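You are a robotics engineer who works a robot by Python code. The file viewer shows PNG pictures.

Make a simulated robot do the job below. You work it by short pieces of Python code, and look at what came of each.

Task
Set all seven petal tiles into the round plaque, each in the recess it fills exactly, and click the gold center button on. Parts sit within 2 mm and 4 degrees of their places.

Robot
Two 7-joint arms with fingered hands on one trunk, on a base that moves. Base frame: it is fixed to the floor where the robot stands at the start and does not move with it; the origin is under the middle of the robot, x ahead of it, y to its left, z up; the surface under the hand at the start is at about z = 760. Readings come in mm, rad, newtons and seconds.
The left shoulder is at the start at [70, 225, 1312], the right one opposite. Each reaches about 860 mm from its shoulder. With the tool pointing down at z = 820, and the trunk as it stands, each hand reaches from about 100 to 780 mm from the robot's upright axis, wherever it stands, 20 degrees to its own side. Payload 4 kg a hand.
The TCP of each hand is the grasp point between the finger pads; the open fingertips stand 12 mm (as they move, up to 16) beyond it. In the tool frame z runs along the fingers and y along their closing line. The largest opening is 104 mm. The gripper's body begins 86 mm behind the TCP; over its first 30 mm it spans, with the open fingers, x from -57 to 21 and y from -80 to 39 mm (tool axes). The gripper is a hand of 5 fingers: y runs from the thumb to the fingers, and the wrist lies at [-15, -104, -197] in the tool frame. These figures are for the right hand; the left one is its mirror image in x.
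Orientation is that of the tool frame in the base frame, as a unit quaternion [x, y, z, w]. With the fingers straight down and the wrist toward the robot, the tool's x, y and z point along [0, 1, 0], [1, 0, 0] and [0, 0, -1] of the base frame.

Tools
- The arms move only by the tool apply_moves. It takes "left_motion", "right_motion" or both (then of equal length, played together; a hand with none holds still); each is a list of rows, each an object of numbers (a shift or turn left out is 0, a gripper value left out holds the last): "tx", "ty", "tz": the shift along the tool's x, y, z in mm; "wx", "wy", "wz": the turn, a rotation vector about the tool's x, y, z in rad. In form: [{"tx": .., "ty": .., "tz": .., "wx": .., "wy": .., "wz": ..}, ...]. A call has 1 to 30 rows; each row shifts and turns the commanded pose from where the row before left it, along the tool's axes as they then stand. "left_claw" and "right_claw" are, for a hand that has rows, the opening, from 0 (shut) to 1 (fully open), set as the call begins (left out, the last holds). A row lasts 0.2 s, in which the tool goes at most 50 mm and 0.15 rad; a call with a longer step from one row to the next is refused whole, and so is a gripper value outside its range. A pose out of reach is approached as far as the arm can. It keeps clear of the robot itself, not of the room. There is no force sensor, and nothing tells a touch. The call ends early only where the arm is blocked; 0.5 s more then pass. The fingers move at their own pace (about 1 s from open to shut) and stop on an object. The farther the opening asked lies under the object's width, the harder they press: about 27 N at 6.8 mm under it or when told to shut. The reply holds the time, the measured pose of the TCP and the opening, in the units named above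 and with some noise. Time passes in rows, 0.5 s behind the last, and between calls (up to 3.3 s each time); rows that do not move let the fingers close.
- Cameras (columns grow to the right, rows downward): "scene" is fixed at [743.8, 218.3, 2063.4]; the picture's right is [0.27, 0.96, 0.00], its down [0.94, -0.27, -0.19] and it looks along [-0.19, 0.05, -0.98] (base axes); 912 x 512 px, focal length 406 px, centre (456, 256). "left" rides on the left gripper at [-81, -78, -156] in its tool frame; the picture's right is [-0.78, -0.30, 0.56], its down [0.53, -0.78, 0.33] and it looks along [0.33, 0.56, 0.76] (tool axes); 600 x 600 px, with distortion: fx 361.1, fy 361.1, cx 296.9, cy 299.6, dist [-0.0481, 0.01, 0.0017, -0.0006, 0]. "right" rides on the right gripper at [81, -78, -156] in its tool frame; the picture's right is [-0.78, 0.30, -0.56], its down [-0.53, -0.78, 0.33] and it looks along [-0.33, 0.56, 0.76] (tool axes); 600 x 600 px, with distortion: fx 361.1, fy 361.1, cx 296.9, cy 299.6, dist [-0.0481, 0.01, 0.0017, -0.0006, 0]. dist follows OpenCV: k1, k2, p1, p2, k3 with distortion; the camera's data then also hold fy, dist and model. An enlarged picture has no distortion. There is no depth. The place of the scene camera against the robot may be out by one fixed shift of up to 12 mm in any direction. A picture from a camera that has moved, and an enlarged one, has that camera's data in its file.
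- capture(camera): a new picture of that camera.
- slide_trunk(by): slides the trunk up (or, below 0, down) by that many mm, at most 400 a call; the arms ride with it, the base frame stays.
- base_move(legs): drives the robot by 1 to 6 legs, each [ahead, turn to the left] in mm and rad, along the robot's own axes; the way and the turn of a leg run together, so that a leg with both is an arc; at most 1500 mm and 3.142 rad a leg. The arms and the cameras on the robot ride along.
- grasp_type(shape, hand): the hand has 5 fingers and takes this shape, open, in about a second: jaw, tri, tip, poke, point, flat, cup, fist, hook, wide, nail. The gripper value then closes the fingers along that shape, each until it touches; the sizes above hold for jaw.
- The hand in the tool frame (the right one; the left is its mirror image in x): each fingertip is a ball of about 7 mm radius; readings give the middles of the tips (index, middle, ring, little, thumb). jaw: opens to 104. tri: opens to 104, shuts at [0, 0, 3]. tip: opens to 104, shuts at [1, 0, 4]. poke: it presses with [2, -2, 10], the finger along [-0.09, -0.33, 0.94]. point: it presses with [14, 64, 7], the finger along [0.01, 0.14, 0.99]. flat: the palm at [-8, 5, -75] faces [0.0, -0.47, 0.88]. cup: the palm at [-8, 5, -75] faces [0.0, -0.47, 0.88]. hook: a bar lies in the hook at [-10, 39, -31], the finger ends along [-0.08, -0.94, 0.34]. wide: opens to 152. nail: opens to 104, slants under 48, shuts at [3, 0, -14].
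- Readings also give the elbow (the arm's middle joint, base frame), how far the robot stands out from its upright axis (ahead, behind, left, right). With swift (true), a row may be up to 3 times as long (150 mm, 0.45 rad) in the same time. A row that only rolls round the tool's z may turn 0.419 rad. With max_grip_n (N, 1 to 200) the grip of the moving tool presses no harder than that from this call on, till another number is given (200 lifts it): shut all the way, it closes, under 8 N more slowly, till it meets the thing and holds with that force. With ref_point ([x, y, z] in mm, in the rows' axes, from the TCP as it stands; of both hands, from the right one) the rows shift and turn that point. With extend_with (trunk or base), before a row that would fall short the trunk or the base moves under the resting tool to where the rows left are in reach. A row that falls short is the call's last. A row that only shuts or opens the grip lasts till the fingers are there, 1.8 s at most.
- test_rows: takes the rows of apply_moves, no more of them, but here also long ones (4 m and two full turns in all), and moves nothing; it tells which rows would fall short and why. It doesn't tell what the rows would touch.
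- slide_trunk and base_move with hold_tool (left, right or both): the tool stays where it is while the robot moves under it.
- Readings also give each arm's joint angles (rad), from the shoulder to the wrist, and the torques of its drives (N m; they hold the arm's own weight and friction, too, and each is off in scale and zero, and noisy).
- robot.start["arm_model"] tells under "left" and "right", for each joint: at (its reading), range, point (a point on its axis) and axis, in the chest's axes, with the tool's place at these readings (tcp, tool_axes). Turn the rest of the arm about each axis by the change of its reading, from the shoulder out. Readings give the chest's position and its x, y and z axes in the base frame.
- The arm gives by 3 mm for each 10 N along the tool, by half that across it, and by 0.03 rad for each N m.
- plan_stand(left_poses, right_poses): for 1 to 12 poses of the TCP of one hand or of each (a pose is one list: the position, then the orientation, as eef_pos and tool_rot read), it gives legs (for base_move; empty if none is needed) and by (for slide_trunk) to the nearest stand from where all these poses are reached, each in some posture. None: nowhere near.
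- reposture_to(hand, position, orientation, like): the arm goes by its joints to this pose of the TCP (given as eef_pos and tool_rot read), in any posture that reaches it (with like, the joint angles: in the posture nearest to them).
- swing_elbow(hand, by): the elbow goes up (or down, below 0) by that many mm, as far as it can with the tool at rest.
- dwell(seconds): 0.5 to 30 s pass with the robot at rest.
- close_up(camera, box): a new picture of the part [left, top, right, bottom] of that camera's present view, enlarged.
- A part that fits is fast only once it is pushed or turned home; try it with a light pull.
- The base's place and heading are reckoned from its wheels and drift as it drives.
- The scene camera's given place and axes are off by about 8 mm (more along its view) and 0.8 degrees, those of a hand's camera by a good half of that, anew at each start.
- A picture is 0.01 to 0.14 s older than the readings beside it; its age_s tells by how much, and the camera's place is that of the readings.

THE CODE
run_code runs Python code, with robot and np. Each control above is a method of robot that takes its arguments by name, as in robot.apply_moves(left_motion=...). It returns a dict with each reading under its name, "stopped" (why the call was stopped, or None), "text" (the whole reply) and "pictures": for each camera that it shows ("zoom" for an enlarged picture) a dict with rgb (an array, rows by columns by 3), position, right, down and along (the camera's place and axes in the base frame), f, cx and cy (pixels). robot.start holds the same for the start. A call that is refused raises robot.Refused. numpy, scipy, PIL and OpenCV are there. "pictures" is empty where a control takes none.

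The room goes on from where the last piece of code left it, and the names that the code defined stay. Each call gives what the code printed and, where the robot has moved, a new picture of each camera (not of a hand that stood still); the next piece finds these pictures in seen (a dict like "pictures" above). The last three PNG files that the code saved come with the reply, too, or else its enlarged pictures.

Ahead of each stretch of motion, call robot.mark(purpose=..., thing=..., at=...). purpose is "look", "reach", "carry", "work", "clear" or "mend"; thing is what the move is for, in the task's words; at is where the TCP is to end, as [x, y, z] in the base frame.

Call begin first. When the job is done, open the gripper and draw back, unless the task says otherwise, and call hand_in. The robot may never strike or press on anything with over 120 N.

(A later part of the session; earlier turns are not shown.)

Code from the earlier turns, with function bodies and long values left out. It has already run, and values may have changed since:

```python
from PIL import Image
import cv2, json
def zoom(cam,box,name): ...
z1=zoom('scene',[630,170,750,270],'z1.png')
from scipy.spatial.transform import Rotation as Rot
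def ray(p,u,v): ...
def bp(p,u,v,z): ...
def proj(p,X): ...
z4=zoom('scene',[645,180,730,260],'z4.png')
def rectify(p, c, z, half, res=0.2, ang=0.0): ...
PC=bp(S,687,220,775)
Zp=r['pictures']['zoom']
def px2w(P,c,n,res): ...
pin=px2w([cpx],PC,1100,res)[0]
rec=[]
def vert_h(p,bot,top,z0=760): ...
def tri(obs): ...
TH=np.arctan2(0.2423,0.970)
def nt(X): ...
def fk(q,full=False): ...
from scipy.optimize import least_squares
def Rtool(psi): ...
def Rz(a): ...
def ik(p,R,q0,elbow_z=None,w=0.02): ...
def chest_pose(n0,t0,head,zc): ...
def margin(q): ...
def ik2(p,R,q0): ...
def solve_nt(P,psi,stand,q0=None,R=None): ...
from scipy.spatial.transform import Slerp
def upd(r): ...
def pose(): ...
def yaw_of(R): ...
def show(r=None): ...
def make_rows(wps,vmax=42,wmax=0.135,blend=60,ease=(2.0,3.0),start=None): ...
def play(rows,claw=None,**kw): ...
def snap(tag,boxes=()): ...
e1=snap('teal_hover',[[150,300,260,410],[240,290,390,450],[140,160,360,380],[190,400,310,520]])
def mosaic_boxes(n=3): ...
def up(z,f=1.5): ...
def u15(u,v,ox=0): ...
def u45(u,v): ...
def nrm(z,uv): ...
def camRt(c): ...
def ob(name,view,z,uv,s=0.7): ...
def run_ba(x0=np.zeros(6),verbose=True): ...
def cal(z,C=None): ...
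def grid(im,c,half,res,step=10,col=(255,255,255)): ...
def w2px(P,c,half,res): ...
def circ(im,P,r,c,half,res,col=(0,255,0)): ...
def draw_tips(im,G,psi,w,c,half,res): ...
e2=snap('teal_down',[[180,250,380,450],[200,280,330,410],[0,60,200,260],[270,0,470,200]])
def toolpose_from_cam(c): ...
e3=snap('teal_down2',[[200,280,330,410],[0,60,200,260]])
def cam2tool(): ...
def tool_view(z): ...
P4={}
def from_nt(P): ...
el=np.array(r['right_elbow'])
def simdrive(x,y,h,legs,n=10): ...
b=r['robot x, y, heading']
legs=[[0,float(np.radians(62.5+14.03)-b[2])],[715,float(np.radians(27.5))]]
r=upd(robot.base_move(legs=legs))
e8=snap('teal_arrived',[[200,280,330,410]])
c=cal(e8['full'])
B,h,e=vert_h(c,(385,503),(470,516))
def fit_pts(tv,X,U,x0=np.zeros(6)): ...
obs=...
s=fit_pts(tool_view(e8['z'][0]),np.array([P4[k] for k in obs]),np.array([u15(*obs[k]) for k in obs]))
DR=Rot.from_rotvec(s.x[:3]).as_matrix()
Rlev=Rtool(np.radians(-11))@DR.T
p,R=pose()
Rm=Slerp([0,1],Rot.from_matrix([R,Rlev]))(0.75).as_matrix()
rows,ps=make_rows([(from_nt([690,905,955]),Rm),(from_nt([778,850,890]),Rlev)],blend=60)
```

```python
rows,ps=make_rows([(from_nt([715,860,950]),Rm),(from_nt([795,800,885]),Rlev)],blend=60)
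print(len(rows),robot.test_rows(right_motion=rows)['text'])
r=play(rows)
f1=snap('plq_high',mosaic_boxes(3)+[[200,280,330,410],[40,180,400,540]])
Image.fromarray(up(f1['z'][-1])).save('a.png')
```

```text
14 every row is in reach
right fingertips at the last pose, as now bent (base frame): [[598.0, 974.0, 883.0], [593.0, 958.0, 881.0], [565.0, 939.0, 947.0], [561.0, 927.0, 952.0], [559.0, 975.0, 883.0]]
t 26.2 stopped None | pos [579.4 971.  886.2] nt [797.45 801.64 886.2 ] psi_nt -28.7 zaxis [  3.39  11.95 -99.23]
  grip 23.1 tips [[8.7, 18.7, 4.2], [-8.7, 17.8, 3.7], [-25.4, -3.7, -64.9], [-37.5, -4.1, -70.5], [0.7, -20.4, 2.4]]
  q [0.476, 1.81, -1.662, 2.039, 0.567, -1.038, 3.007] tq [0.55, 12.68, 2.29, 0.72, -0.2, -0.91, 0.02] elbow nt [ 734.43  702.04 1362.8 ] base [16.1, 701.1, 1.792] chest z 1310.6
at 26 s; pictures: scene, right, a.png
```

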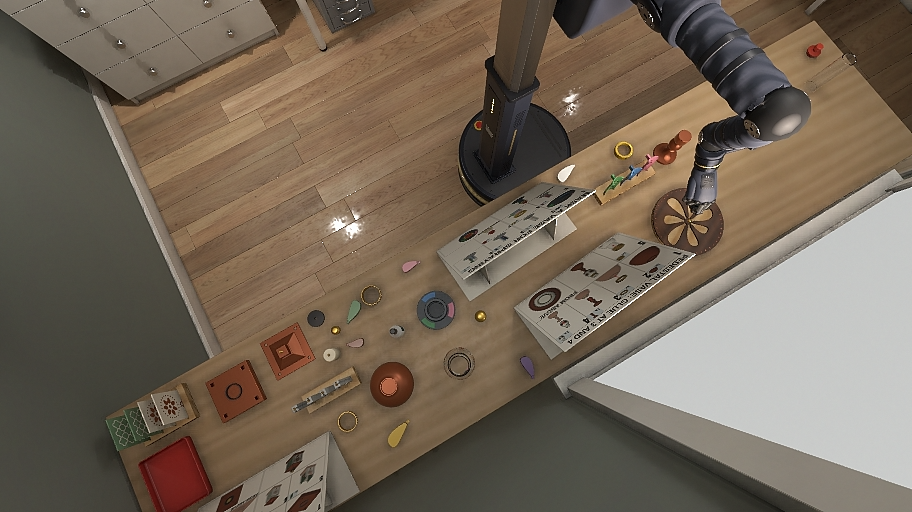

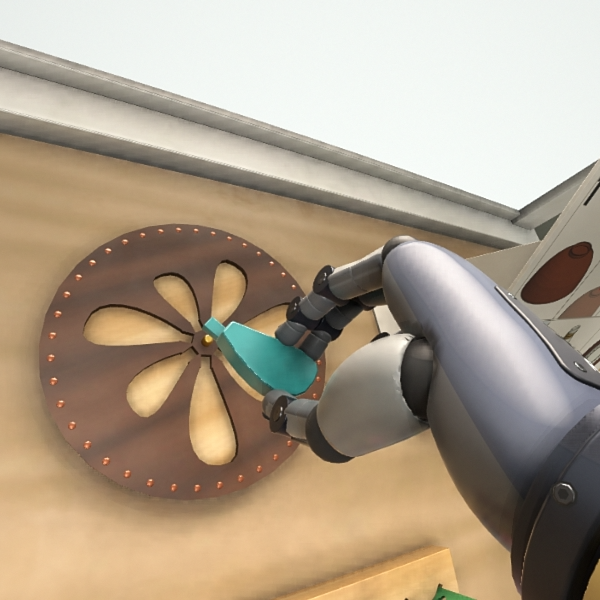

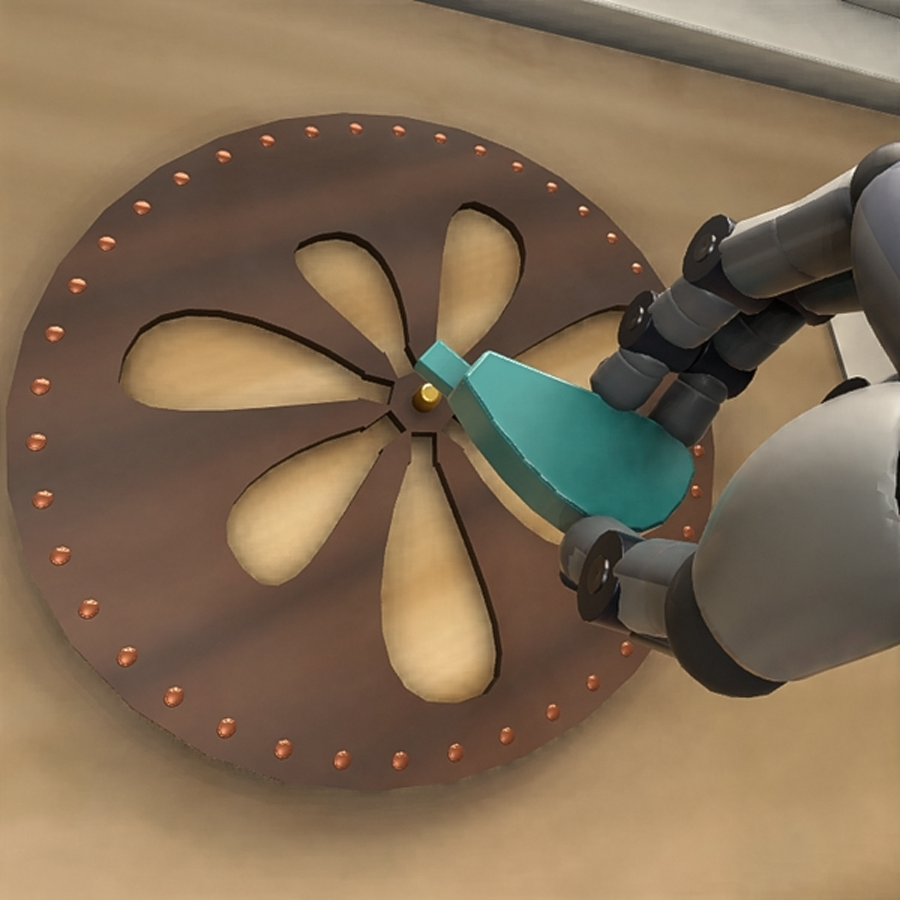

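```python
ND=42
def find_dots(z,pred,rad_px):
    """refine predicted dot pixel centres by colour blob centroid"""
    rgb=z['rgb'].astype(float);H,W,_=rgb.shape;out=[]
    for (u,v),rp in zip(pred,rad_px):
        w=int(rp*2.2)+2
        if u<w or v<w or u>W-w-1 or v>H-w-1: out.append(None);continue
        ui,vi=int(round(u)),int(round(v));P=rgb[vi-w:vi+w+1,ui-w:ui+w+1]
        P=cv2.resize(P,None,fx=3,fy=3,interpolation=cv2.INTER_CUBIC)
        yy,xx=np.mgrid[:P.shape[0],:P.shape[1]];c0=(P.shape[0]-1)/2
        rr=np.hypot(xx-c0,yy-c0)/3
        ring=(rr>rp*1.7)&(rr<rp*2.2)
        sc=P[...,0]-0.5*P[...,2]
        bg=np.median(sc[ring]);pk=np.percentile(sc[rr<rp*1.5],85)
        if pk<bg*1.45 or np.std(sc[ring])>0.22*bg or np.median((P[...,0]/(P[...,1]+1))[ring])<1.1: out.append(None);continue
        m=(sc>bg+0.33*(pk-bg)).astype(np.uint8)
        cs,_=cv2.findContours(m,cv2.RETR_EXTERNAL,cv2.CHAIN_APPROX_NONE)
        cc=cv2.convexHull(max(cs,key=cv2.contourArea));M=cv2.moments(cc)
        a=M['m00']/9/(np.pi*rp*rp)
        if a<0.5 or a>1.6: out.append(None);continue
        out.append(((M['m10']/M['m00']-c0)/3+ui,(M['m01']/M['m00']-c0)/3+vi,a))
    return out
zf1=cal(f1['z'][-1])
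man=[(356,128),(36,441),(401,760),(636,268),(127,656),(142,207)]
Wd=np.array([bp(zf1,*u15(*m),772) for m in man])
def fitcirc(P):
    A=np.c_[2*P[:,:2],np.ones(len(P))];s=np.linalg.lstsq(A,(P[:,:2]**2).sum(1),rcond=None)[0];return s[:2],np.sqrt(s[2]+s[:2]@s[:2])
c0,Rd=fitcirc(Wd);ang=np.degrees(np.arctan2(*(Wd[:,:2]-c0).T[::-1]))
print(c0,nt(c0),Rd,ang,ang%(360/ND))
# scene dots
zs=Zp
man_s=px2w([(1074,479),(537,1064),(162,132),(29,727),(1001,250)],PC,1100,0.2)
c1,Rs=fitcirc(man_s);angs=np.degrees(np.arctan2(*(man_s-c1).T[::-1]));print(c1,Rs,angs,angs%(360/ND))
Image.fromarray(grid(rectify(zf1,c0,772,125,0.25),c0,125,0.25,20)).save('a.png')
```

```text
[625.38 998.4 ] [848.7  817.08] 107.05912058863272 [  24.76  110.62 -171.95  -43.59  145.06   67.72] [7.62 7.76 8.05 7.84 7.92 7.72]
[ 594.44 1055.38] 108.32580234096035 [ -85.23 -179.63   43.46  111.91  -59.62] [0.48 0.37 0.6  0.48 0.38]
at 26 s; pictures: a.png
```

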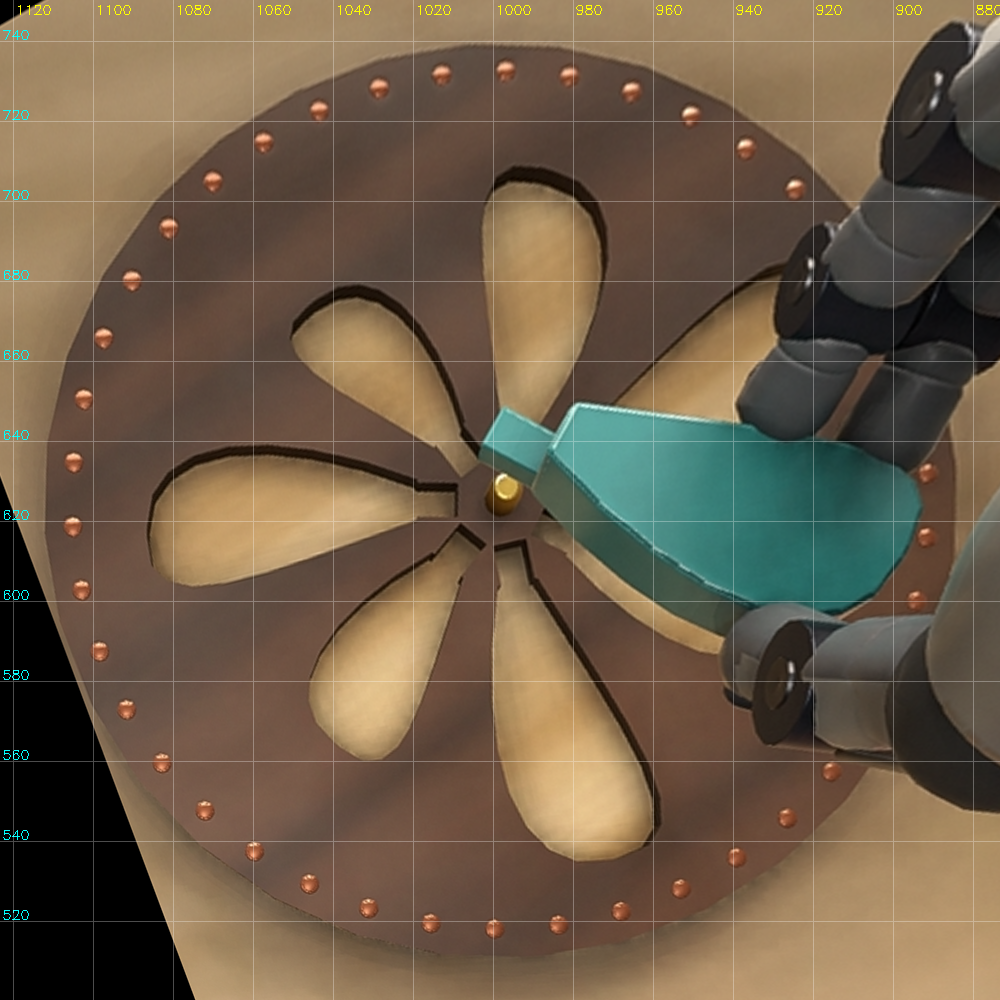

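```python
from scipy.ndimage import map_coordinates, gaussian_filter1d
RD=107.5
DA=np.arange(ND)*2*np.pi/ND
DOTS=np.c_[RD*np.cos(DA),RD*np.sin(DA),np.full(ND,0.3)]
def T_(R,t): T=np.eye(4);T[:3,:3]=R;T[:3,3]=t;return T
def ap(T,X): return np.atleast_2d(X)@T[:3,:3].T+T[:3,3]
def dT(x): return T_(Rot.from_rotvec(x[:3]).as_matrix(),x[3:6])
def camT(z): return T_(*camRt(z))
def pc(z,Xc): return np.c_[z['cx']+z['f']*Xc[:,0]/Xc[:,2],z['cy']+z['f']*Xc[:,1]/Xc[:,2]]
def fit_dots(zs,Tcp,iters=3,verbose=True):
    """zs: zooms from one camera pose; Tcp: plaque in camera frame"""
    for it in range(iters):
        ob_=[]
        for z in zs:
            Xc=ap(Tcp,DOTS);uv=pc(z,Xc);rp=2.15*z['f']/Xc[:,2]
            for k,d in enumerate(find_dots(z,uv,rp)):
                if d is not None and Xc[k,2]>0: ob_.append((k,(d[0]-z['cx'])/z['f'],(d[1]-z['cy'])/z['f']))
        ob_=np.array(ob_);k=ob_[:,0].astype(int)
        def f(x):
            Xc=ap(Tcp@dT(x),DOTS[k]);return ((Xc[:,:2]/Xc[:,2:]-ob_[:,1:])*Xc[:,2:]).ravel()
        s=least_squares(f,np.zeros(6),loss='cauchy',f_scale=0.15)
        Tcp=Tcp@dT(s.x)
    if verbose: print('dots',len(set(k)),len(k),'median res mm',np.median(np.abs(s.fun)).round(3),'max',np.abs(s.fun).max().round(2))
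    return Tcp,ob_
Tw=T_(Rz(np.radians(-0.75)),np.r_[c0,771])
zs1=[z for z in f1['z'][:9]]
Tcp1,ob1=fit_dots(zs1,np.linalg.inv(camT(zf1))@Tw)
Twp1=camT(zf1)@Tcp1;print(Twp1[:3,3],Twp1[:3,2]*100,np.degrees(np.arctan2(Twp1[1,0],Twp1[0,0])))
TwS=T_(Rz(np.radians(0.46)),np.r_[c1,775])
TcpS,obS=fit_dots([Zp,z4,z1],np.linalg.inv(camT(Zp))@TwS)
T=camT(Zp)@TcpS;print(T[:3,3],T[:3,2]*100,np.degrees(np.arctan2(T[1,0],T[0,0])))
def view_in(z,Tco):
    """camera dict expressed in the object's frame"""
    Ti=np.linalg.inv(Tco);d=dict(z);d['position']=Ti[:3,3];d['right'],d['down'],d['along']=Ti[:3,:3].T;return d
def resample(W,step=0.5,sm=0):
    W=np.array(W,float)
    if sm: W=gaussian_filter1d(W,sm,axis=0,mode='wrap')
    if np.sum(W[:,0]*np.roll(W[:,1],-1)-np.roll(W[:,0],-1)*W[:,1])<0: W=W[::-1]
    W=np.r_[W,W[:1]];s=np.r_[0,np.cumsum(np.hypot(*np.diff(W,axis=0).T))]
    x=np.linspace(0,s[-1],int(s[-1]/step),endpoint=False)
    return np.c_[np.interp(x,s,W[:,0]),np.interp(x,s,W[:,1])]
def normals(W,k=2):
    t=np.roll(W,-k,0)-np.roll(W,k,0);t/=np.linalg.norm(t,axis=1)[:,None];return np.c_[t[:,1],-t[:,0]]
def profiles(v,P,N,rng,step=0.04,along=0.25):
    s=np.arange(-rng,rng+1e-9,step);T=np.c_[-N[:,1],N[:,0],np.zeros(len(N))];acc=0
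    for a in (-along,0,along):
        X=(P[:,None,:]+s[None,:,None]*N[:,None,:]+a*T[:,None,:]).reshape(-1,3);uv=proj(v,X)
        acc=acc+np.stack([map_coordinates(v['rgb'][...,c].astype(np.float32),[uv[:,1],uv[:,0]],order=1,mode='constant',cval=np.nan) for c in range(3)],1)
    return s,(acc/3).reshape(len(P),len(s),3)
def edge_off(v,P,N,rng=1.0,sig=0.12,prior=None):
    s,pr=profiles(v,P,N,rng+3*sig)
    st=s[1]-s[0];g=gaussian_filter1d(pr,sig/st,axis=1,order=1,mode='nearest')/st
    m=np.linalg.norm(g,axis=2);ok=np.isfinite(m).all(1);m=np.nan_to_num(m)
    mm=m*(np.abs(s)<=rng)
    if prior: mm=mm*np.exp(-0.5*(s/prior)**2)
    i=np.clip(mm.argmax(1),1,len(s)-2);r=np.arange(len(P))
    for _ in range(4): i=np.clip(i+np.where(m[r,i+1]>m[r,i],1,np.where(m[r,i-1]>m[r,i],-1,0)),1,len(s)-2)
    a,b,c=m[r,i-1],m[r,i],m[r,i+1];d=np.clip(0.5*(a-c)/(a-2*b+c-1e-9),-1,1)
    off=s[i]+d*st
    k=int(3*sig/st)
    cin=pr[r,np.clip(i-k,0,len(s)-1)];cout=pr[r,np.clip(i+k,0,len(s)-1)]
    return off,b*ok*(np.abs(off)<rng),cin,cout
NAMES=['white','teal','yellow','purple','brown','green','pink']
vS=view_in(Zp,TcpS)
RIM={};RIMS={}
for n,d in zip(NAMES,rec):
    W=d['W']+pin;uv=proj(Zp,np.c_[W,np.full(len(W),775)])
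    Wp=np.array([bp(vS,u,v,0)[:2] for u,v in uv]);Wp=resample(Wp,0.5,2)
    N=normals(Wp,3);off,stg,ci,co=edge_off(vS,np.c_[Wp,0*Wp[:,0]],np.c_[N,0*N[:,0]],0.9,0.25,prior=0.6)
    RIMS[n]=Wp+N*np.where(stg>10,off,0)[:,None]
    print(n,np.median(off).round(2),np.std(off).round(2))
def draw(im,W,c,half,res,col,pts=False):
    q=w2px(W,c,half,res)
    if pts:
        for a in q: cv2.circle(im,(int(a[0]*16),int(a[1]*16)),16,col,-1,cv2.LINE_AA,4)
    else: cv2.polylines(im,[np.int32(q*16)],True,col,1,cv2.LINE_AA,4)
def rect_multi(zs,Tco,c,z0,half,res):
    out=None
    for z in sorted(zs,key=lambda z:z['f']):
        v=view_in(z,Tco);im=rectify(v,c,z0,half,res)
        vm=dict(v);m=np.zeros_like(v['rgb']);m[3:-3,3:-3]=255;vm['rgb']=m;mk=rectify(vm,c,z0,half,res)[...,0]>250
        if out is None: out=im
        else: out[mk]=im[mk]
    return out
im=rect_multi(f1['z'],Tcp1,[0,0],0,100,0.14)
for n in NAMES: draw(im,RIMS[n],[0,0],100,0.14,(0,255,0))
Image.fromarray(im).save('a.png')
```

```text
dots 34 35 median res mm 0.015 max 0.14
[625.69 998.04 770.75] [ -0.1    0.02 100.  ] -0.7491492295845953
dots 37 103 median res mm 0.058 max 0.23
[ 594.74 1052.94  778.3 ] [ 0.24 -0.98 99.99] 0.5070561897292594
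white 0.02 0.34
teal -0.08 0.43
yellow -0.0 0.32
purple 0.02 0.2
brown 0.05 0.22
green -0.1 0.22
pink 0.11 0.34
at 26 s; pictures: a.png
```

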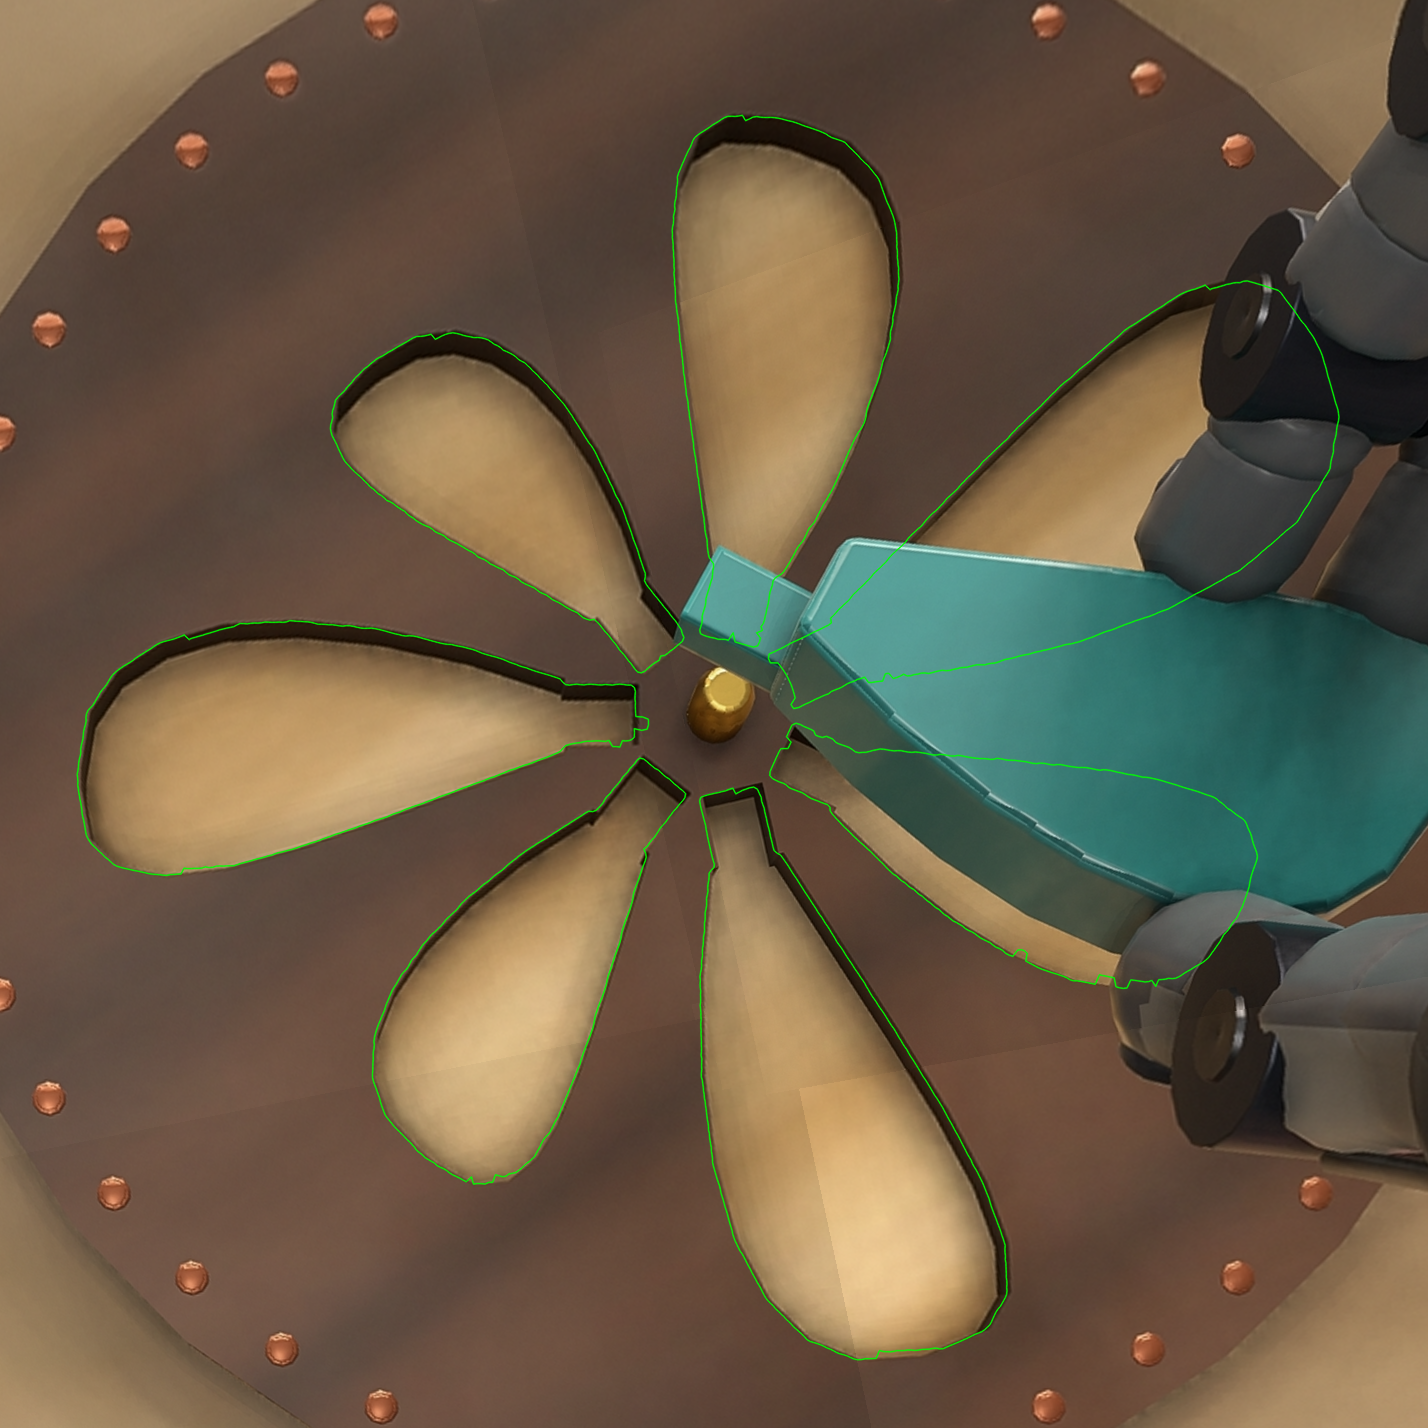

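```python
from scipy.ndimage import median_filter
from scipy.spatial import cKDTree, ConvexHull
STEM={n:np.radians(-7.95+ (i-3)*360/7) for i,n in enumerate(NAMES)}
# clean rims: ideal tab slot + smoothed body
def loc(n): return Rz(STEM[n])[:2,:2]
for n in NAMES:
    Q=RIMS[n]@loc(n)
    t=Q[(Q[:,0]>13)&(Q[:,0]<19.5)];e=Q[(Q[:,0]<12.5)&(np.abs(Q[:,1])<3)]
    print(n,'slot y',np.median(t[t[:,1]>0,1]).round(2),np.median(t[t[:,1]<0,1]).round(2),'end',np.median(e[:,0]).round(2))
im=rect_multi(f1['z'],Tcp1,[0,0],0,30,0.05)
Image.fromarray(grid(im,[0,0],30,0.05,5)).save('a.png')
```

```text
white slot y 2.53 -6.09 end 11.38
teal slot y 2.34 -6.15 end 10.73
yellow slot y 2.85 -5.74 end 11.4
purple slot y 3.27 -5.36 end 10.51
brown slot y 3.32 -5.3 end 10.78
green slot y 2.44 -5.54 end 10.91
pink slot y 2.77 -5.91 end 11.1
at 26 s; pictures: a.png
```

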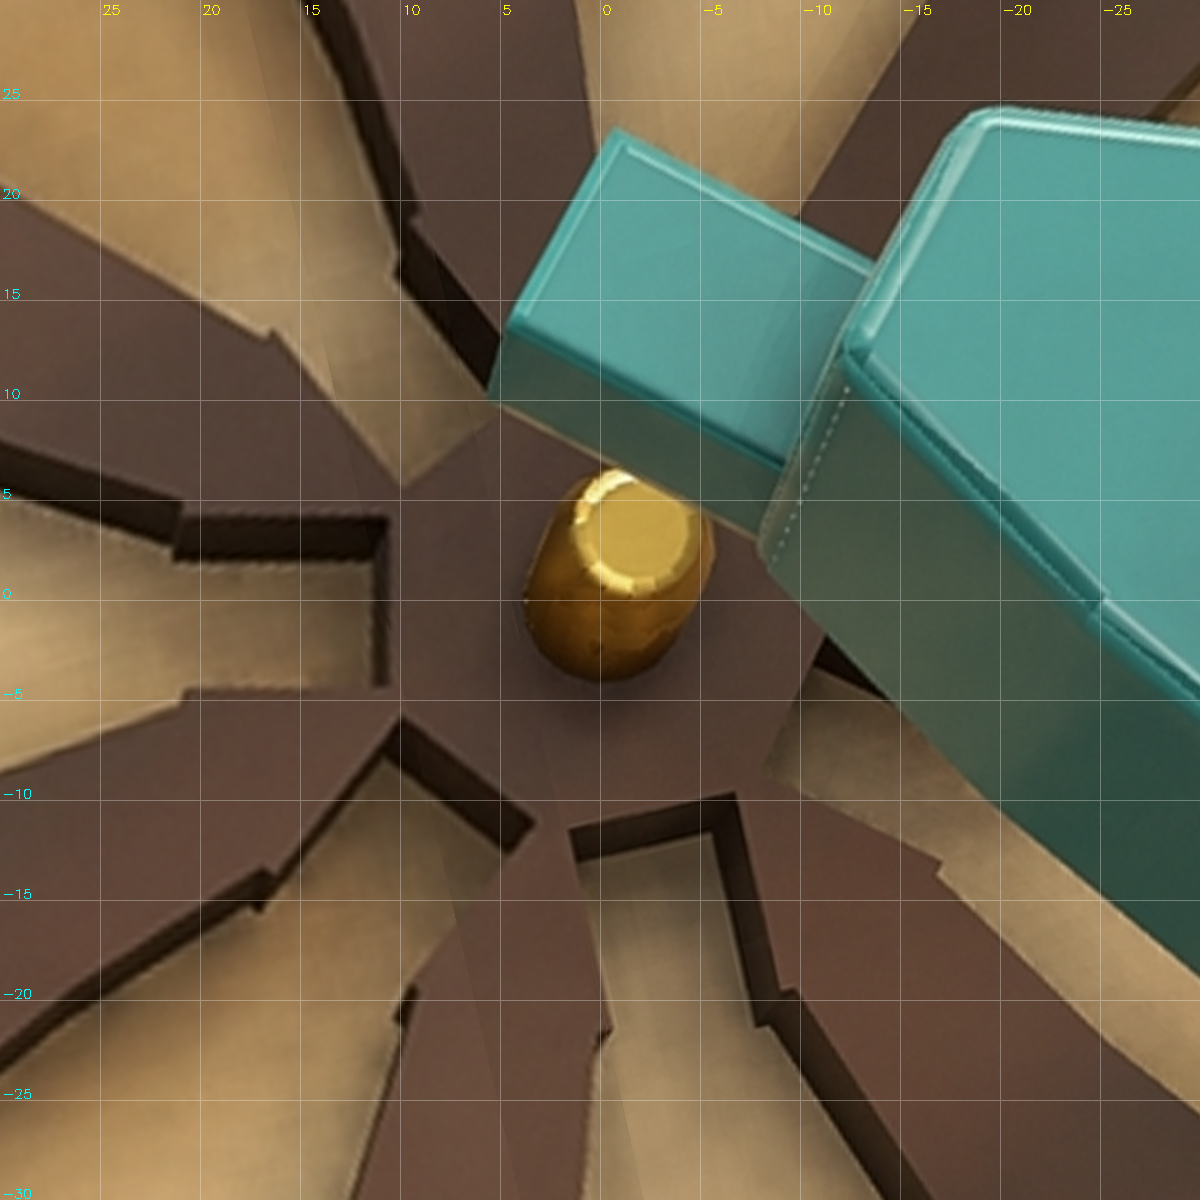

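```python
STEM={n:np.radians(90.2+(i-5)*360/7) for i,n in enumerate(NAMES)}
def body_from_rim(Q):
    """Q: rim in local frame (x along the stem). returns the open body curve from the -y shoulder round to the +y shoulder"""
    B=Q[Q[:,0]>22.0]
    c=np.array([0.5*(B[:,0].max()+22),B[:,1].mean()])
    a=np.arctan2(*(B-c).T[::-1]);o=np.argsort(a);B=B[o]
    return B
def smooth_open(B,sm=3,step=0.5):
    from scipy.signal import savgol_filter
    F=np.c_[savgol_filter(B[:,0],17,2),savgol_filter(B[:,1],17,2)]
    for _ in range(3):
        d=np.linalg.norm(B-F,axis=1);B=np.where((d>0.15)[:,None],F,B)
        F=np.c_[savgol_filter(B[:,0],13,2),savgol_filter(B[:,1],13,2)]
    s=np.r_[0,np.cumsum(np.hypot(*np.diff(F,axis=0).T))];x=np.arange(0,s[-1],step)
    return np.c_[np.interp(x,s,F[:,0]),np.interp(x,s,F[:,1])]
def nopen(W,k=3):
    i=np.arange(len(W));t=W[np.clip(i+k,0,len(W)-1)]-W[np.clip(i-k,0,len(W)-1)];t/=np.linalg.norm(t,axis=1)[:,None];return np.c_[t[:,1],-t[:,0]]
BODY={n:smooth_open(body_from_rim(RIMS[n]@loc(n))) for n in NAMES}
HP=15.0;HT=5.8;CL=0.8
def petal_edges(n,cam,body=None,c=CL):
    """silhouette samples of petal n in its own frame (bottom z=0) for camera position cam. returns P,N,kind"""
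    B=BODY[n] if body is None else body;N=nopen(B);P=B-c*N if body is None else B
    d=cam[:2]-P;d/=np.linalg.norm(d,axis=1)[:,None];f=(N*d).sum(1)
    out=[];idx=np.arange(len(P))
    for sel,z,k in ((f>0.12,0.15,0),(f<-0.05,HP-0.15,1)):
        out.append(np.c_[P[sel],np.full(sel.sum(),z),N[sel],np.zeros(sel.sum()),np.full(sel.sum(),k),idx[sel]])
    xs=np.arange(12.2,17.6,0.5);ys=np.arange(-2.8,2.9,0.5)
    for PP,nn in ((np.c_[xs,0*xs+3.5],(0,1)),(np.c_[xs,0*xs-3.5],(0,-1)),(np.c_[0*ys+11.5,ys],(-1,0))):
        dd=cam[:2]-PP.mean(0);near=dd@np.array(nn)>0
        out.append(np.c_[PP,np.full(len(PP),0.1 if near else HT-0.1),np.tile(nn,(len(PP),1)),np.zeros(len(PP)),np.full(len(PP),2),np.full(len(PP),-1)])
    o=np.vstack(out);return o[:,:3],o[:,3:6],o[:,6].astype(int),o[:,7].astype(int)
def overlay(z,Tco,P,col=(255,0,0),f=1.5,im=None,w=None):
    im=up(z,f) if im is None else im
    uv=(pc(z,ap(Tco,P))+.5)*f-.5
    for i,a in enumerate(uv):
        if np.abs(a).max()<5000: cv2.circle(im,(int(a[0]*16),int(a[1]*16)),20,col if w is None or w[i] else (0,0,255),-1,cv2.LINE_AA,4)
    return im
def edge_terms(z,Tco,P,N,rng,sig=0.1,minstr=12,prior=None):
    v=view_in(z,Tco);off,stg,ci,co=edge_off(v,P,N,rng,sig,prior=prior)
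    Pm=P+N*off[:,None];T3=np.c_[-N[:,1],N[:,0],N[:,2]*0]
    Xc=ap(Tco,Pm);q=Xc[:,:2]/Xc[:,2:];X2=ap(Tco,Pm+T3);t=X2[:,:2]/X2[:,2:]-q;t/=np.linalg.norm(t,axis=1)[:,None]
    return q,np.c_[t[:,1],-t[:,0]],stg>minstr,off,ci,co
def fit_edges(z,Tco,getPN,dof=range(6),rngs=(2,1,0.5,0.4),mask=None,prior=None,pivot=np.array([55,0,10.])):
    dof=list(dof);Tp=T_(np.eye(3),pivot);Ti=T_(np.eye(3),-pivot)
    for rng in rngs:
        P,N=getPN(np.linalg.inv(Tco)[:3,3])[:2]
        q,nn,ok,off,ci,co=edge_terms(z,Tco,P,N,rng,prior=rng)
        if mask is not None: ok&=mask(q,ci,co)
        def full(x): y=np.zeros(6);y[dof]=x;return Tco@Tp@dT(y)@Ti
        def f(x):
            Xc=ap(full(x),P[ok]);r=((Xc[:,:2]/Xc[:,2:]-q[ok])*nn[ok]).sum(1)*Xc[:,2]
            return r if prior is None else np.r_[r,prior(full(x))]
        s=least_squares(f,np.zeros(len(dof)),loss='cauchy',f_scale=max(0.08,rng/6));Tco=full(s.x)
    return Tco,P,N,ok,s
def pose_from2(tab_end,round_end,n,z):
    B=BODY[n];N=nopen(B);Pb=B-CL*N;a=np.array([11.5,0]);b=Pb[np.argmax(np.linalg.norm(Pb-a,axis=1))]
    th=np.arctan2(*(np.array(round_end)-tab_end)[::-1])-np.arctan2(*(b-a)[::-1])
    return T_(Rz(th),np.r_[np.array(tab_end)-Rz(th)[:2,:2]@a,z])
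ZT=760.2
Twt=T_(Rz(np.radians(-117)),np.r_[np.array([627,56.6])-11.5*np.array([np.cos(np.radians(-117)),np.sin(np.radians(-117))]),ZT])
ims=[];TE={}
for tag,z in (('e1',e1['z'][0]),('e2',e2['z'][1]),('e3',e3['z'][0])):
    Tco=np.linalg.inv(camT(cal(z)))@Twt
    Tco,P,N,ok,s=fit_edges(z,Tco,lambda c:petal_edges('teal',c),dof=[2,3,4],rngs=(3,2,1,0.6))
    T2,P,N,ok,s2=fit_edges(z,Tco,lambda c:petal_edges('teal',c),rngs=(1,0.6,0.6))
    for T,s_ in ((Tco,s),(T2,s2)):
        W=camT(cal(z))@T;print(tag,ap(W,[50,0,0])[0],W[:3,2]*100,np.degrees(np.arctan2(W[1,0],W[0,0])).round(2),'med',np.median(np.abs(s_.fun)).round(3))
    TE[tag]=Tco
    ims.append(overlay(z,Tco,P,w=ok))
Image.fromarray(np.hstack(ims[1:])).save('a.png')
```

```text
e1 [609.03  24.32 760.2 ] [  0.   0. 100.] -117.96 med 0.114
e1 [609.27  24.3  760.02] [-2.54 -3.49 99.91] -116.94 med 0.062
e2 [610.44  23.1  760.2 ] [  0.  -0. 100.] -117.32 med 0.068
e2 [611.04  21.78 758.38] [ 2.89  1.44 99.95] -117.99 med 0.055
e3 [609.31  22.15 760.2 ] [  0.  -0. 100.] -117.37 med 0.075
e3 [608.86  22.57 760.79] [ 1.44 -8.28 99.65] -115.04 med 0.056
at 26 s; pictures: a.png
```

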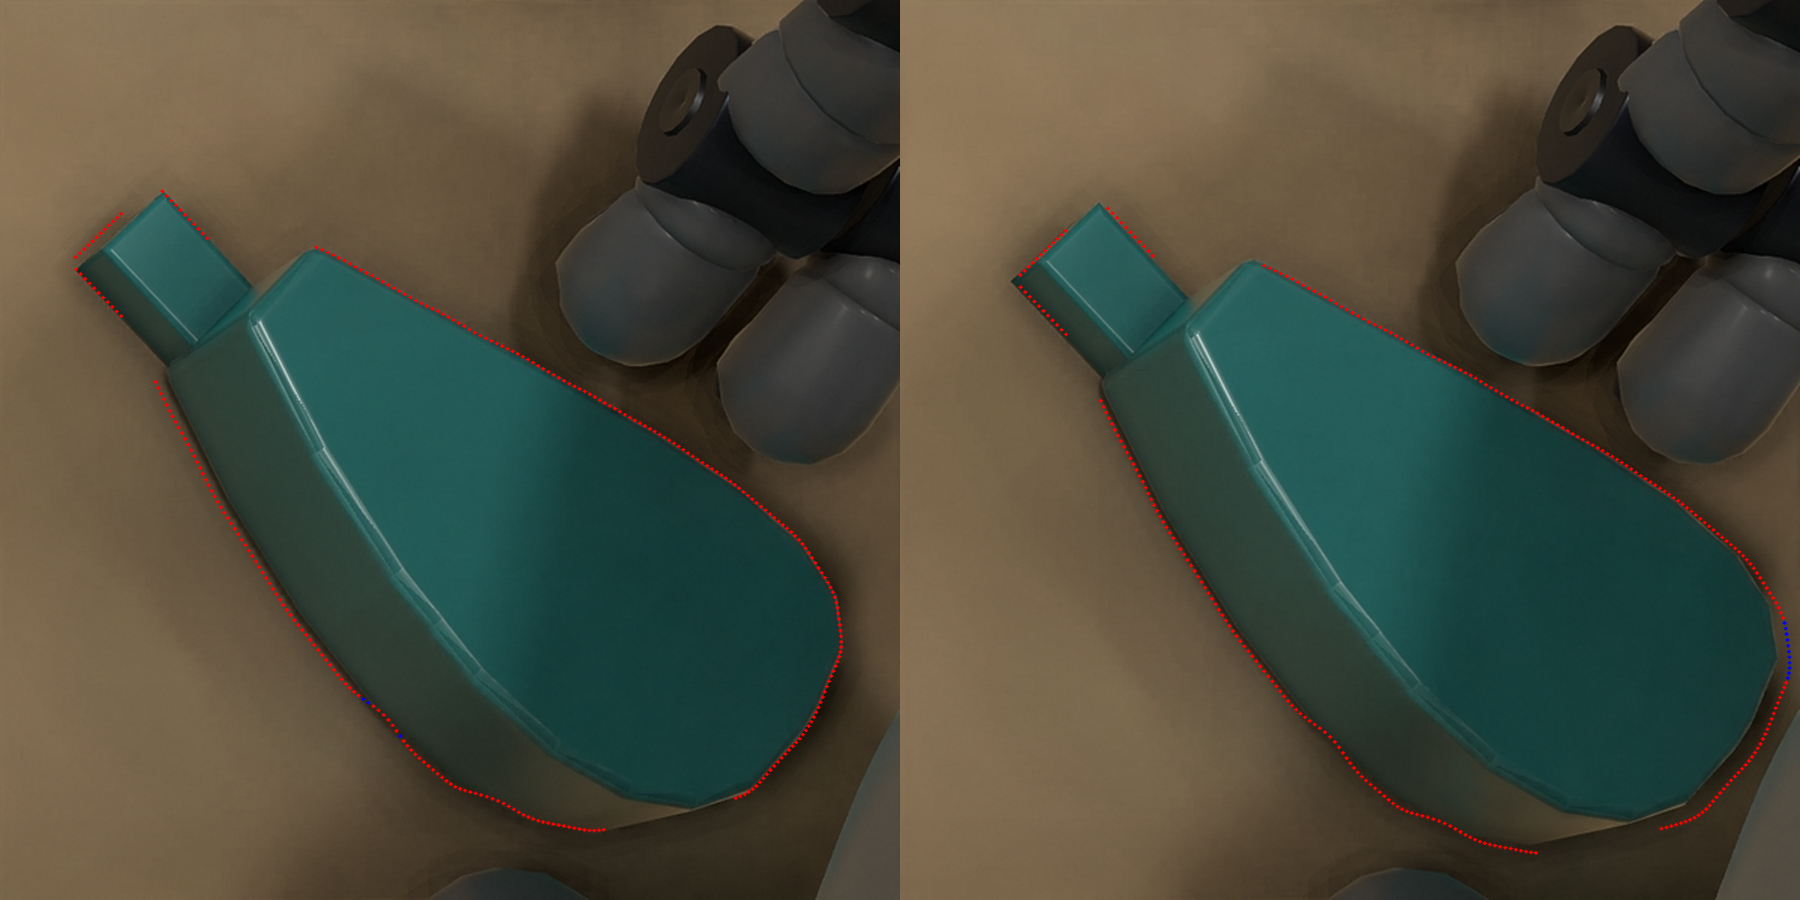

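```python
def hull_curve(B,step=0.5):
    h=ConvexHull(B).vertices;h=np.sort(h);F=B[h]
    s=np.r_[0,np.cumsum(np.hypot(*np.diff(F,axis=0).T))];x=np.arange(0,s[-1],step)
    return np.c_[np.interp(x,s,F[:,0]),np.interp(x,s,F[:,1])]
def rim_meas(z,Tcp,n,B,sig,wmin,rng=0.9):
    Tco=Tcp@T_(Rz(STEM[n]),[0,0,0]);v=view_in(z,Tco);N=nopen(B)
    P=np.c_[B,0*B[:,0]];N3=np.c_[N,0*N[:,0]]
    s,pr=profiles(v,P,N3,rng+4*sig+0.6)
    d=v['position']-P;wall=-6*(N3*d).sum(1)/d[:,2]
    L=pr.mean(2);st=s[1]-s[0];g=gaussian_filter1d(L,sig/st,axis=1,order=1,mode='nearest')/st
    ok=np.isfinite(g).all(1);g=np.nan_to_num(g)*np.where(wall>0,1,-1)[:,None]
    i=np.clip((g*(np.abs(s)<=rng)).argmax(1),1,len(s)-2);r=np.arange(len(P))
    a,b,c=g[r,i-1],g[r,i],g[r,i+1];off=s[i]+st*np.clip(0.5*(a-c)/(a-2*b+c-1e-9),-1,1)
    k=int((3*sig+0.2)/st);co=pr[r,np.clip(i+k,0,len(s)-1)];ci=pr[r,np.clip(i-k,0,len(s)-1)]
    top=(co[:,0]>co[:,1]*1.12)&(co[:,1]<co[:,2]*1.32)&(co[:,1]>co[:,2]*0.95)
    ins=np.where(wall>0,ci.mean(1)<0.75*co.mean(1),(ci[:,0]>ci[:,2]*1.25)&(ci.mean(1)>1.1*co.mean(1)))
    ok&=(b>15)&(np.abs(off)<rng-0.05)&((wall>wmin)|(wall<-0.3))&top&ins
    return off,ok,wall
RIMV=[(z,Tcp1,0.1,0.8,1.0) for z in f1['z'][:9]]+[(Zp,TcpS,0.25,1.6,0.05),(z4,TcpS,0.25,1.6,0.05)]
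def refine_rim(n,it=2,verbose=False):
    B=BODY[n]
    for _ in range(it):
        N=nopen(B);A=np.zeros(len(B));W=np.zeros(len(B))
        for z,T,sig,wm,w in RIMV:
            off,ok,wall=rim_meas(z,T,n,B,sig,wm)
            if ok.sum()<10: continue
            ok&=np.abs(off-median_filter(np.where(ok,off,np.median(off[ok])),9,mode='nearest'))<0.3
            A+=w*ok*off;W+=w*ok
            if verbose and _==it-1: print(n,'f',round(z['f']),'n',ok.sum(),'near',np.mean(off[ok&(wall<0)]).round(2) if (ok&(wall<0)).any() else None,'far',np.mean(off[ok&(wall>0)]).round(2) if (ok&(wall>0)).any() else None)
        g=W>0;Q=B[g]+N[g]*(A[g]/W[g])[:,None];idx=np.arange(len(B))
        from scipy.interpolate import UnivariateSpline
        from scipy.interpolate import CubicSpline
        wts=np.sqrt(np.minimum(W[g],1))*0.5+0.5
        F=np.c_[UnivariateSpline(idx[g],Q[:,0],w=wts,s=g.sum()*0.03**2)(idx),UnivariateSpline(idx[g],Q[:,1],w=wts,s=g.sum()*0.03**2)(idx)]
        lo,hi=idx[g].min(),idx[g].max()
        F[:lo]=B[:lo]+(F[lo]-B[lo]);F[hi:]=B[hi:]+(F[hi]-B[hi])
        s=np.r_[0,np.cumsum(np.hypot(*np.diff(F,axis=0).T))];x=np.arange(0,s[-1],0.5)
        B=np.c_[np.interp(x,s,F[:,0]),np.interp(x,s,F[:,1])]
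    return B,g
import warnings;warnings.filterwarnings('ignore')
BODY={n:hull_curve(smooth_open(body_from_rim(RIMS[n]@loc(n)))) for n in NAMES}
for n in NAMES: BODY[n],g=refine_rim(n,3,True);print(n,g.mean().round(2))
im=rect_multi(f1['z'],Tcp1,[0,0],0,100,0.14)
for n in NAMES: draw(im,BODY[n]@loc(n).T,[0,0],100,0.14,(0,255,0))
Image.fromarray(im).save('a.png')
im=rect_multi([Zp],TcpS,[-20,-45],0,45,0.09)
for n in NAMES: draw(im,BODY[n]@loc(n).T,[-20,-45],45,0.09,(0,255,0))
Image.fromarray(im).save('b.png')
```

```text
white f 972 n 41 near -0.04 far None
white f 994 n 74 near -0.04 far 0.03
white f 978 n 68 near -0.05 far None
white f 973 n 134 near -0.04 far 0.05
white f 3467 n 308 near -0.42 far 0.28
white f 2600 n 304 near -0.36 far 0.18
white 0.91
teal f 994 n 25 near -0.11 far None
teal f 3467 n 243 near 0.0 far 0.11
teal f 2600 n 244 near -0.0 far 0.12
teal 0.9
yellow f 994 n 97 near None far -0.03
yellow f 3467 n 280 near -0.06 far 0.2
yellow f 2600 n 280 near 0.06 far 0.03
yellow 0.85
purple f 994 n 201 near -0.04 far 0.03
purple f 3467 n 285 near -0.25 far 0.42
purple f 2600 n 283 near -0.14 far 0.26
purple 1.0
brown f 972 n 198 near -0.04 far 0.01
brown f 994 n 48 near None far 0.03
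brown f 3467 n 213 near -0.42 far 0.24
brown f 2600 n 213 near -0.36 far 0.18
brown 1.0
green f 972 n 280 near -0.0 far 0.01
green f 3467 n 259 near -0.12 far 0.21
green f 2600 n 259 near -0.07 far 0.04
green 1.0
pink f 972 n 88 near -0.03 far -0.01
pink f 978 n 57 near -0.01 far None
pink f 3467 n 222 near -0.1 far 0.24
pink f 2600 n 206 near 0.1 far 0.1
pink 1.0
at 26 s; pictures: a.png, b.png
```

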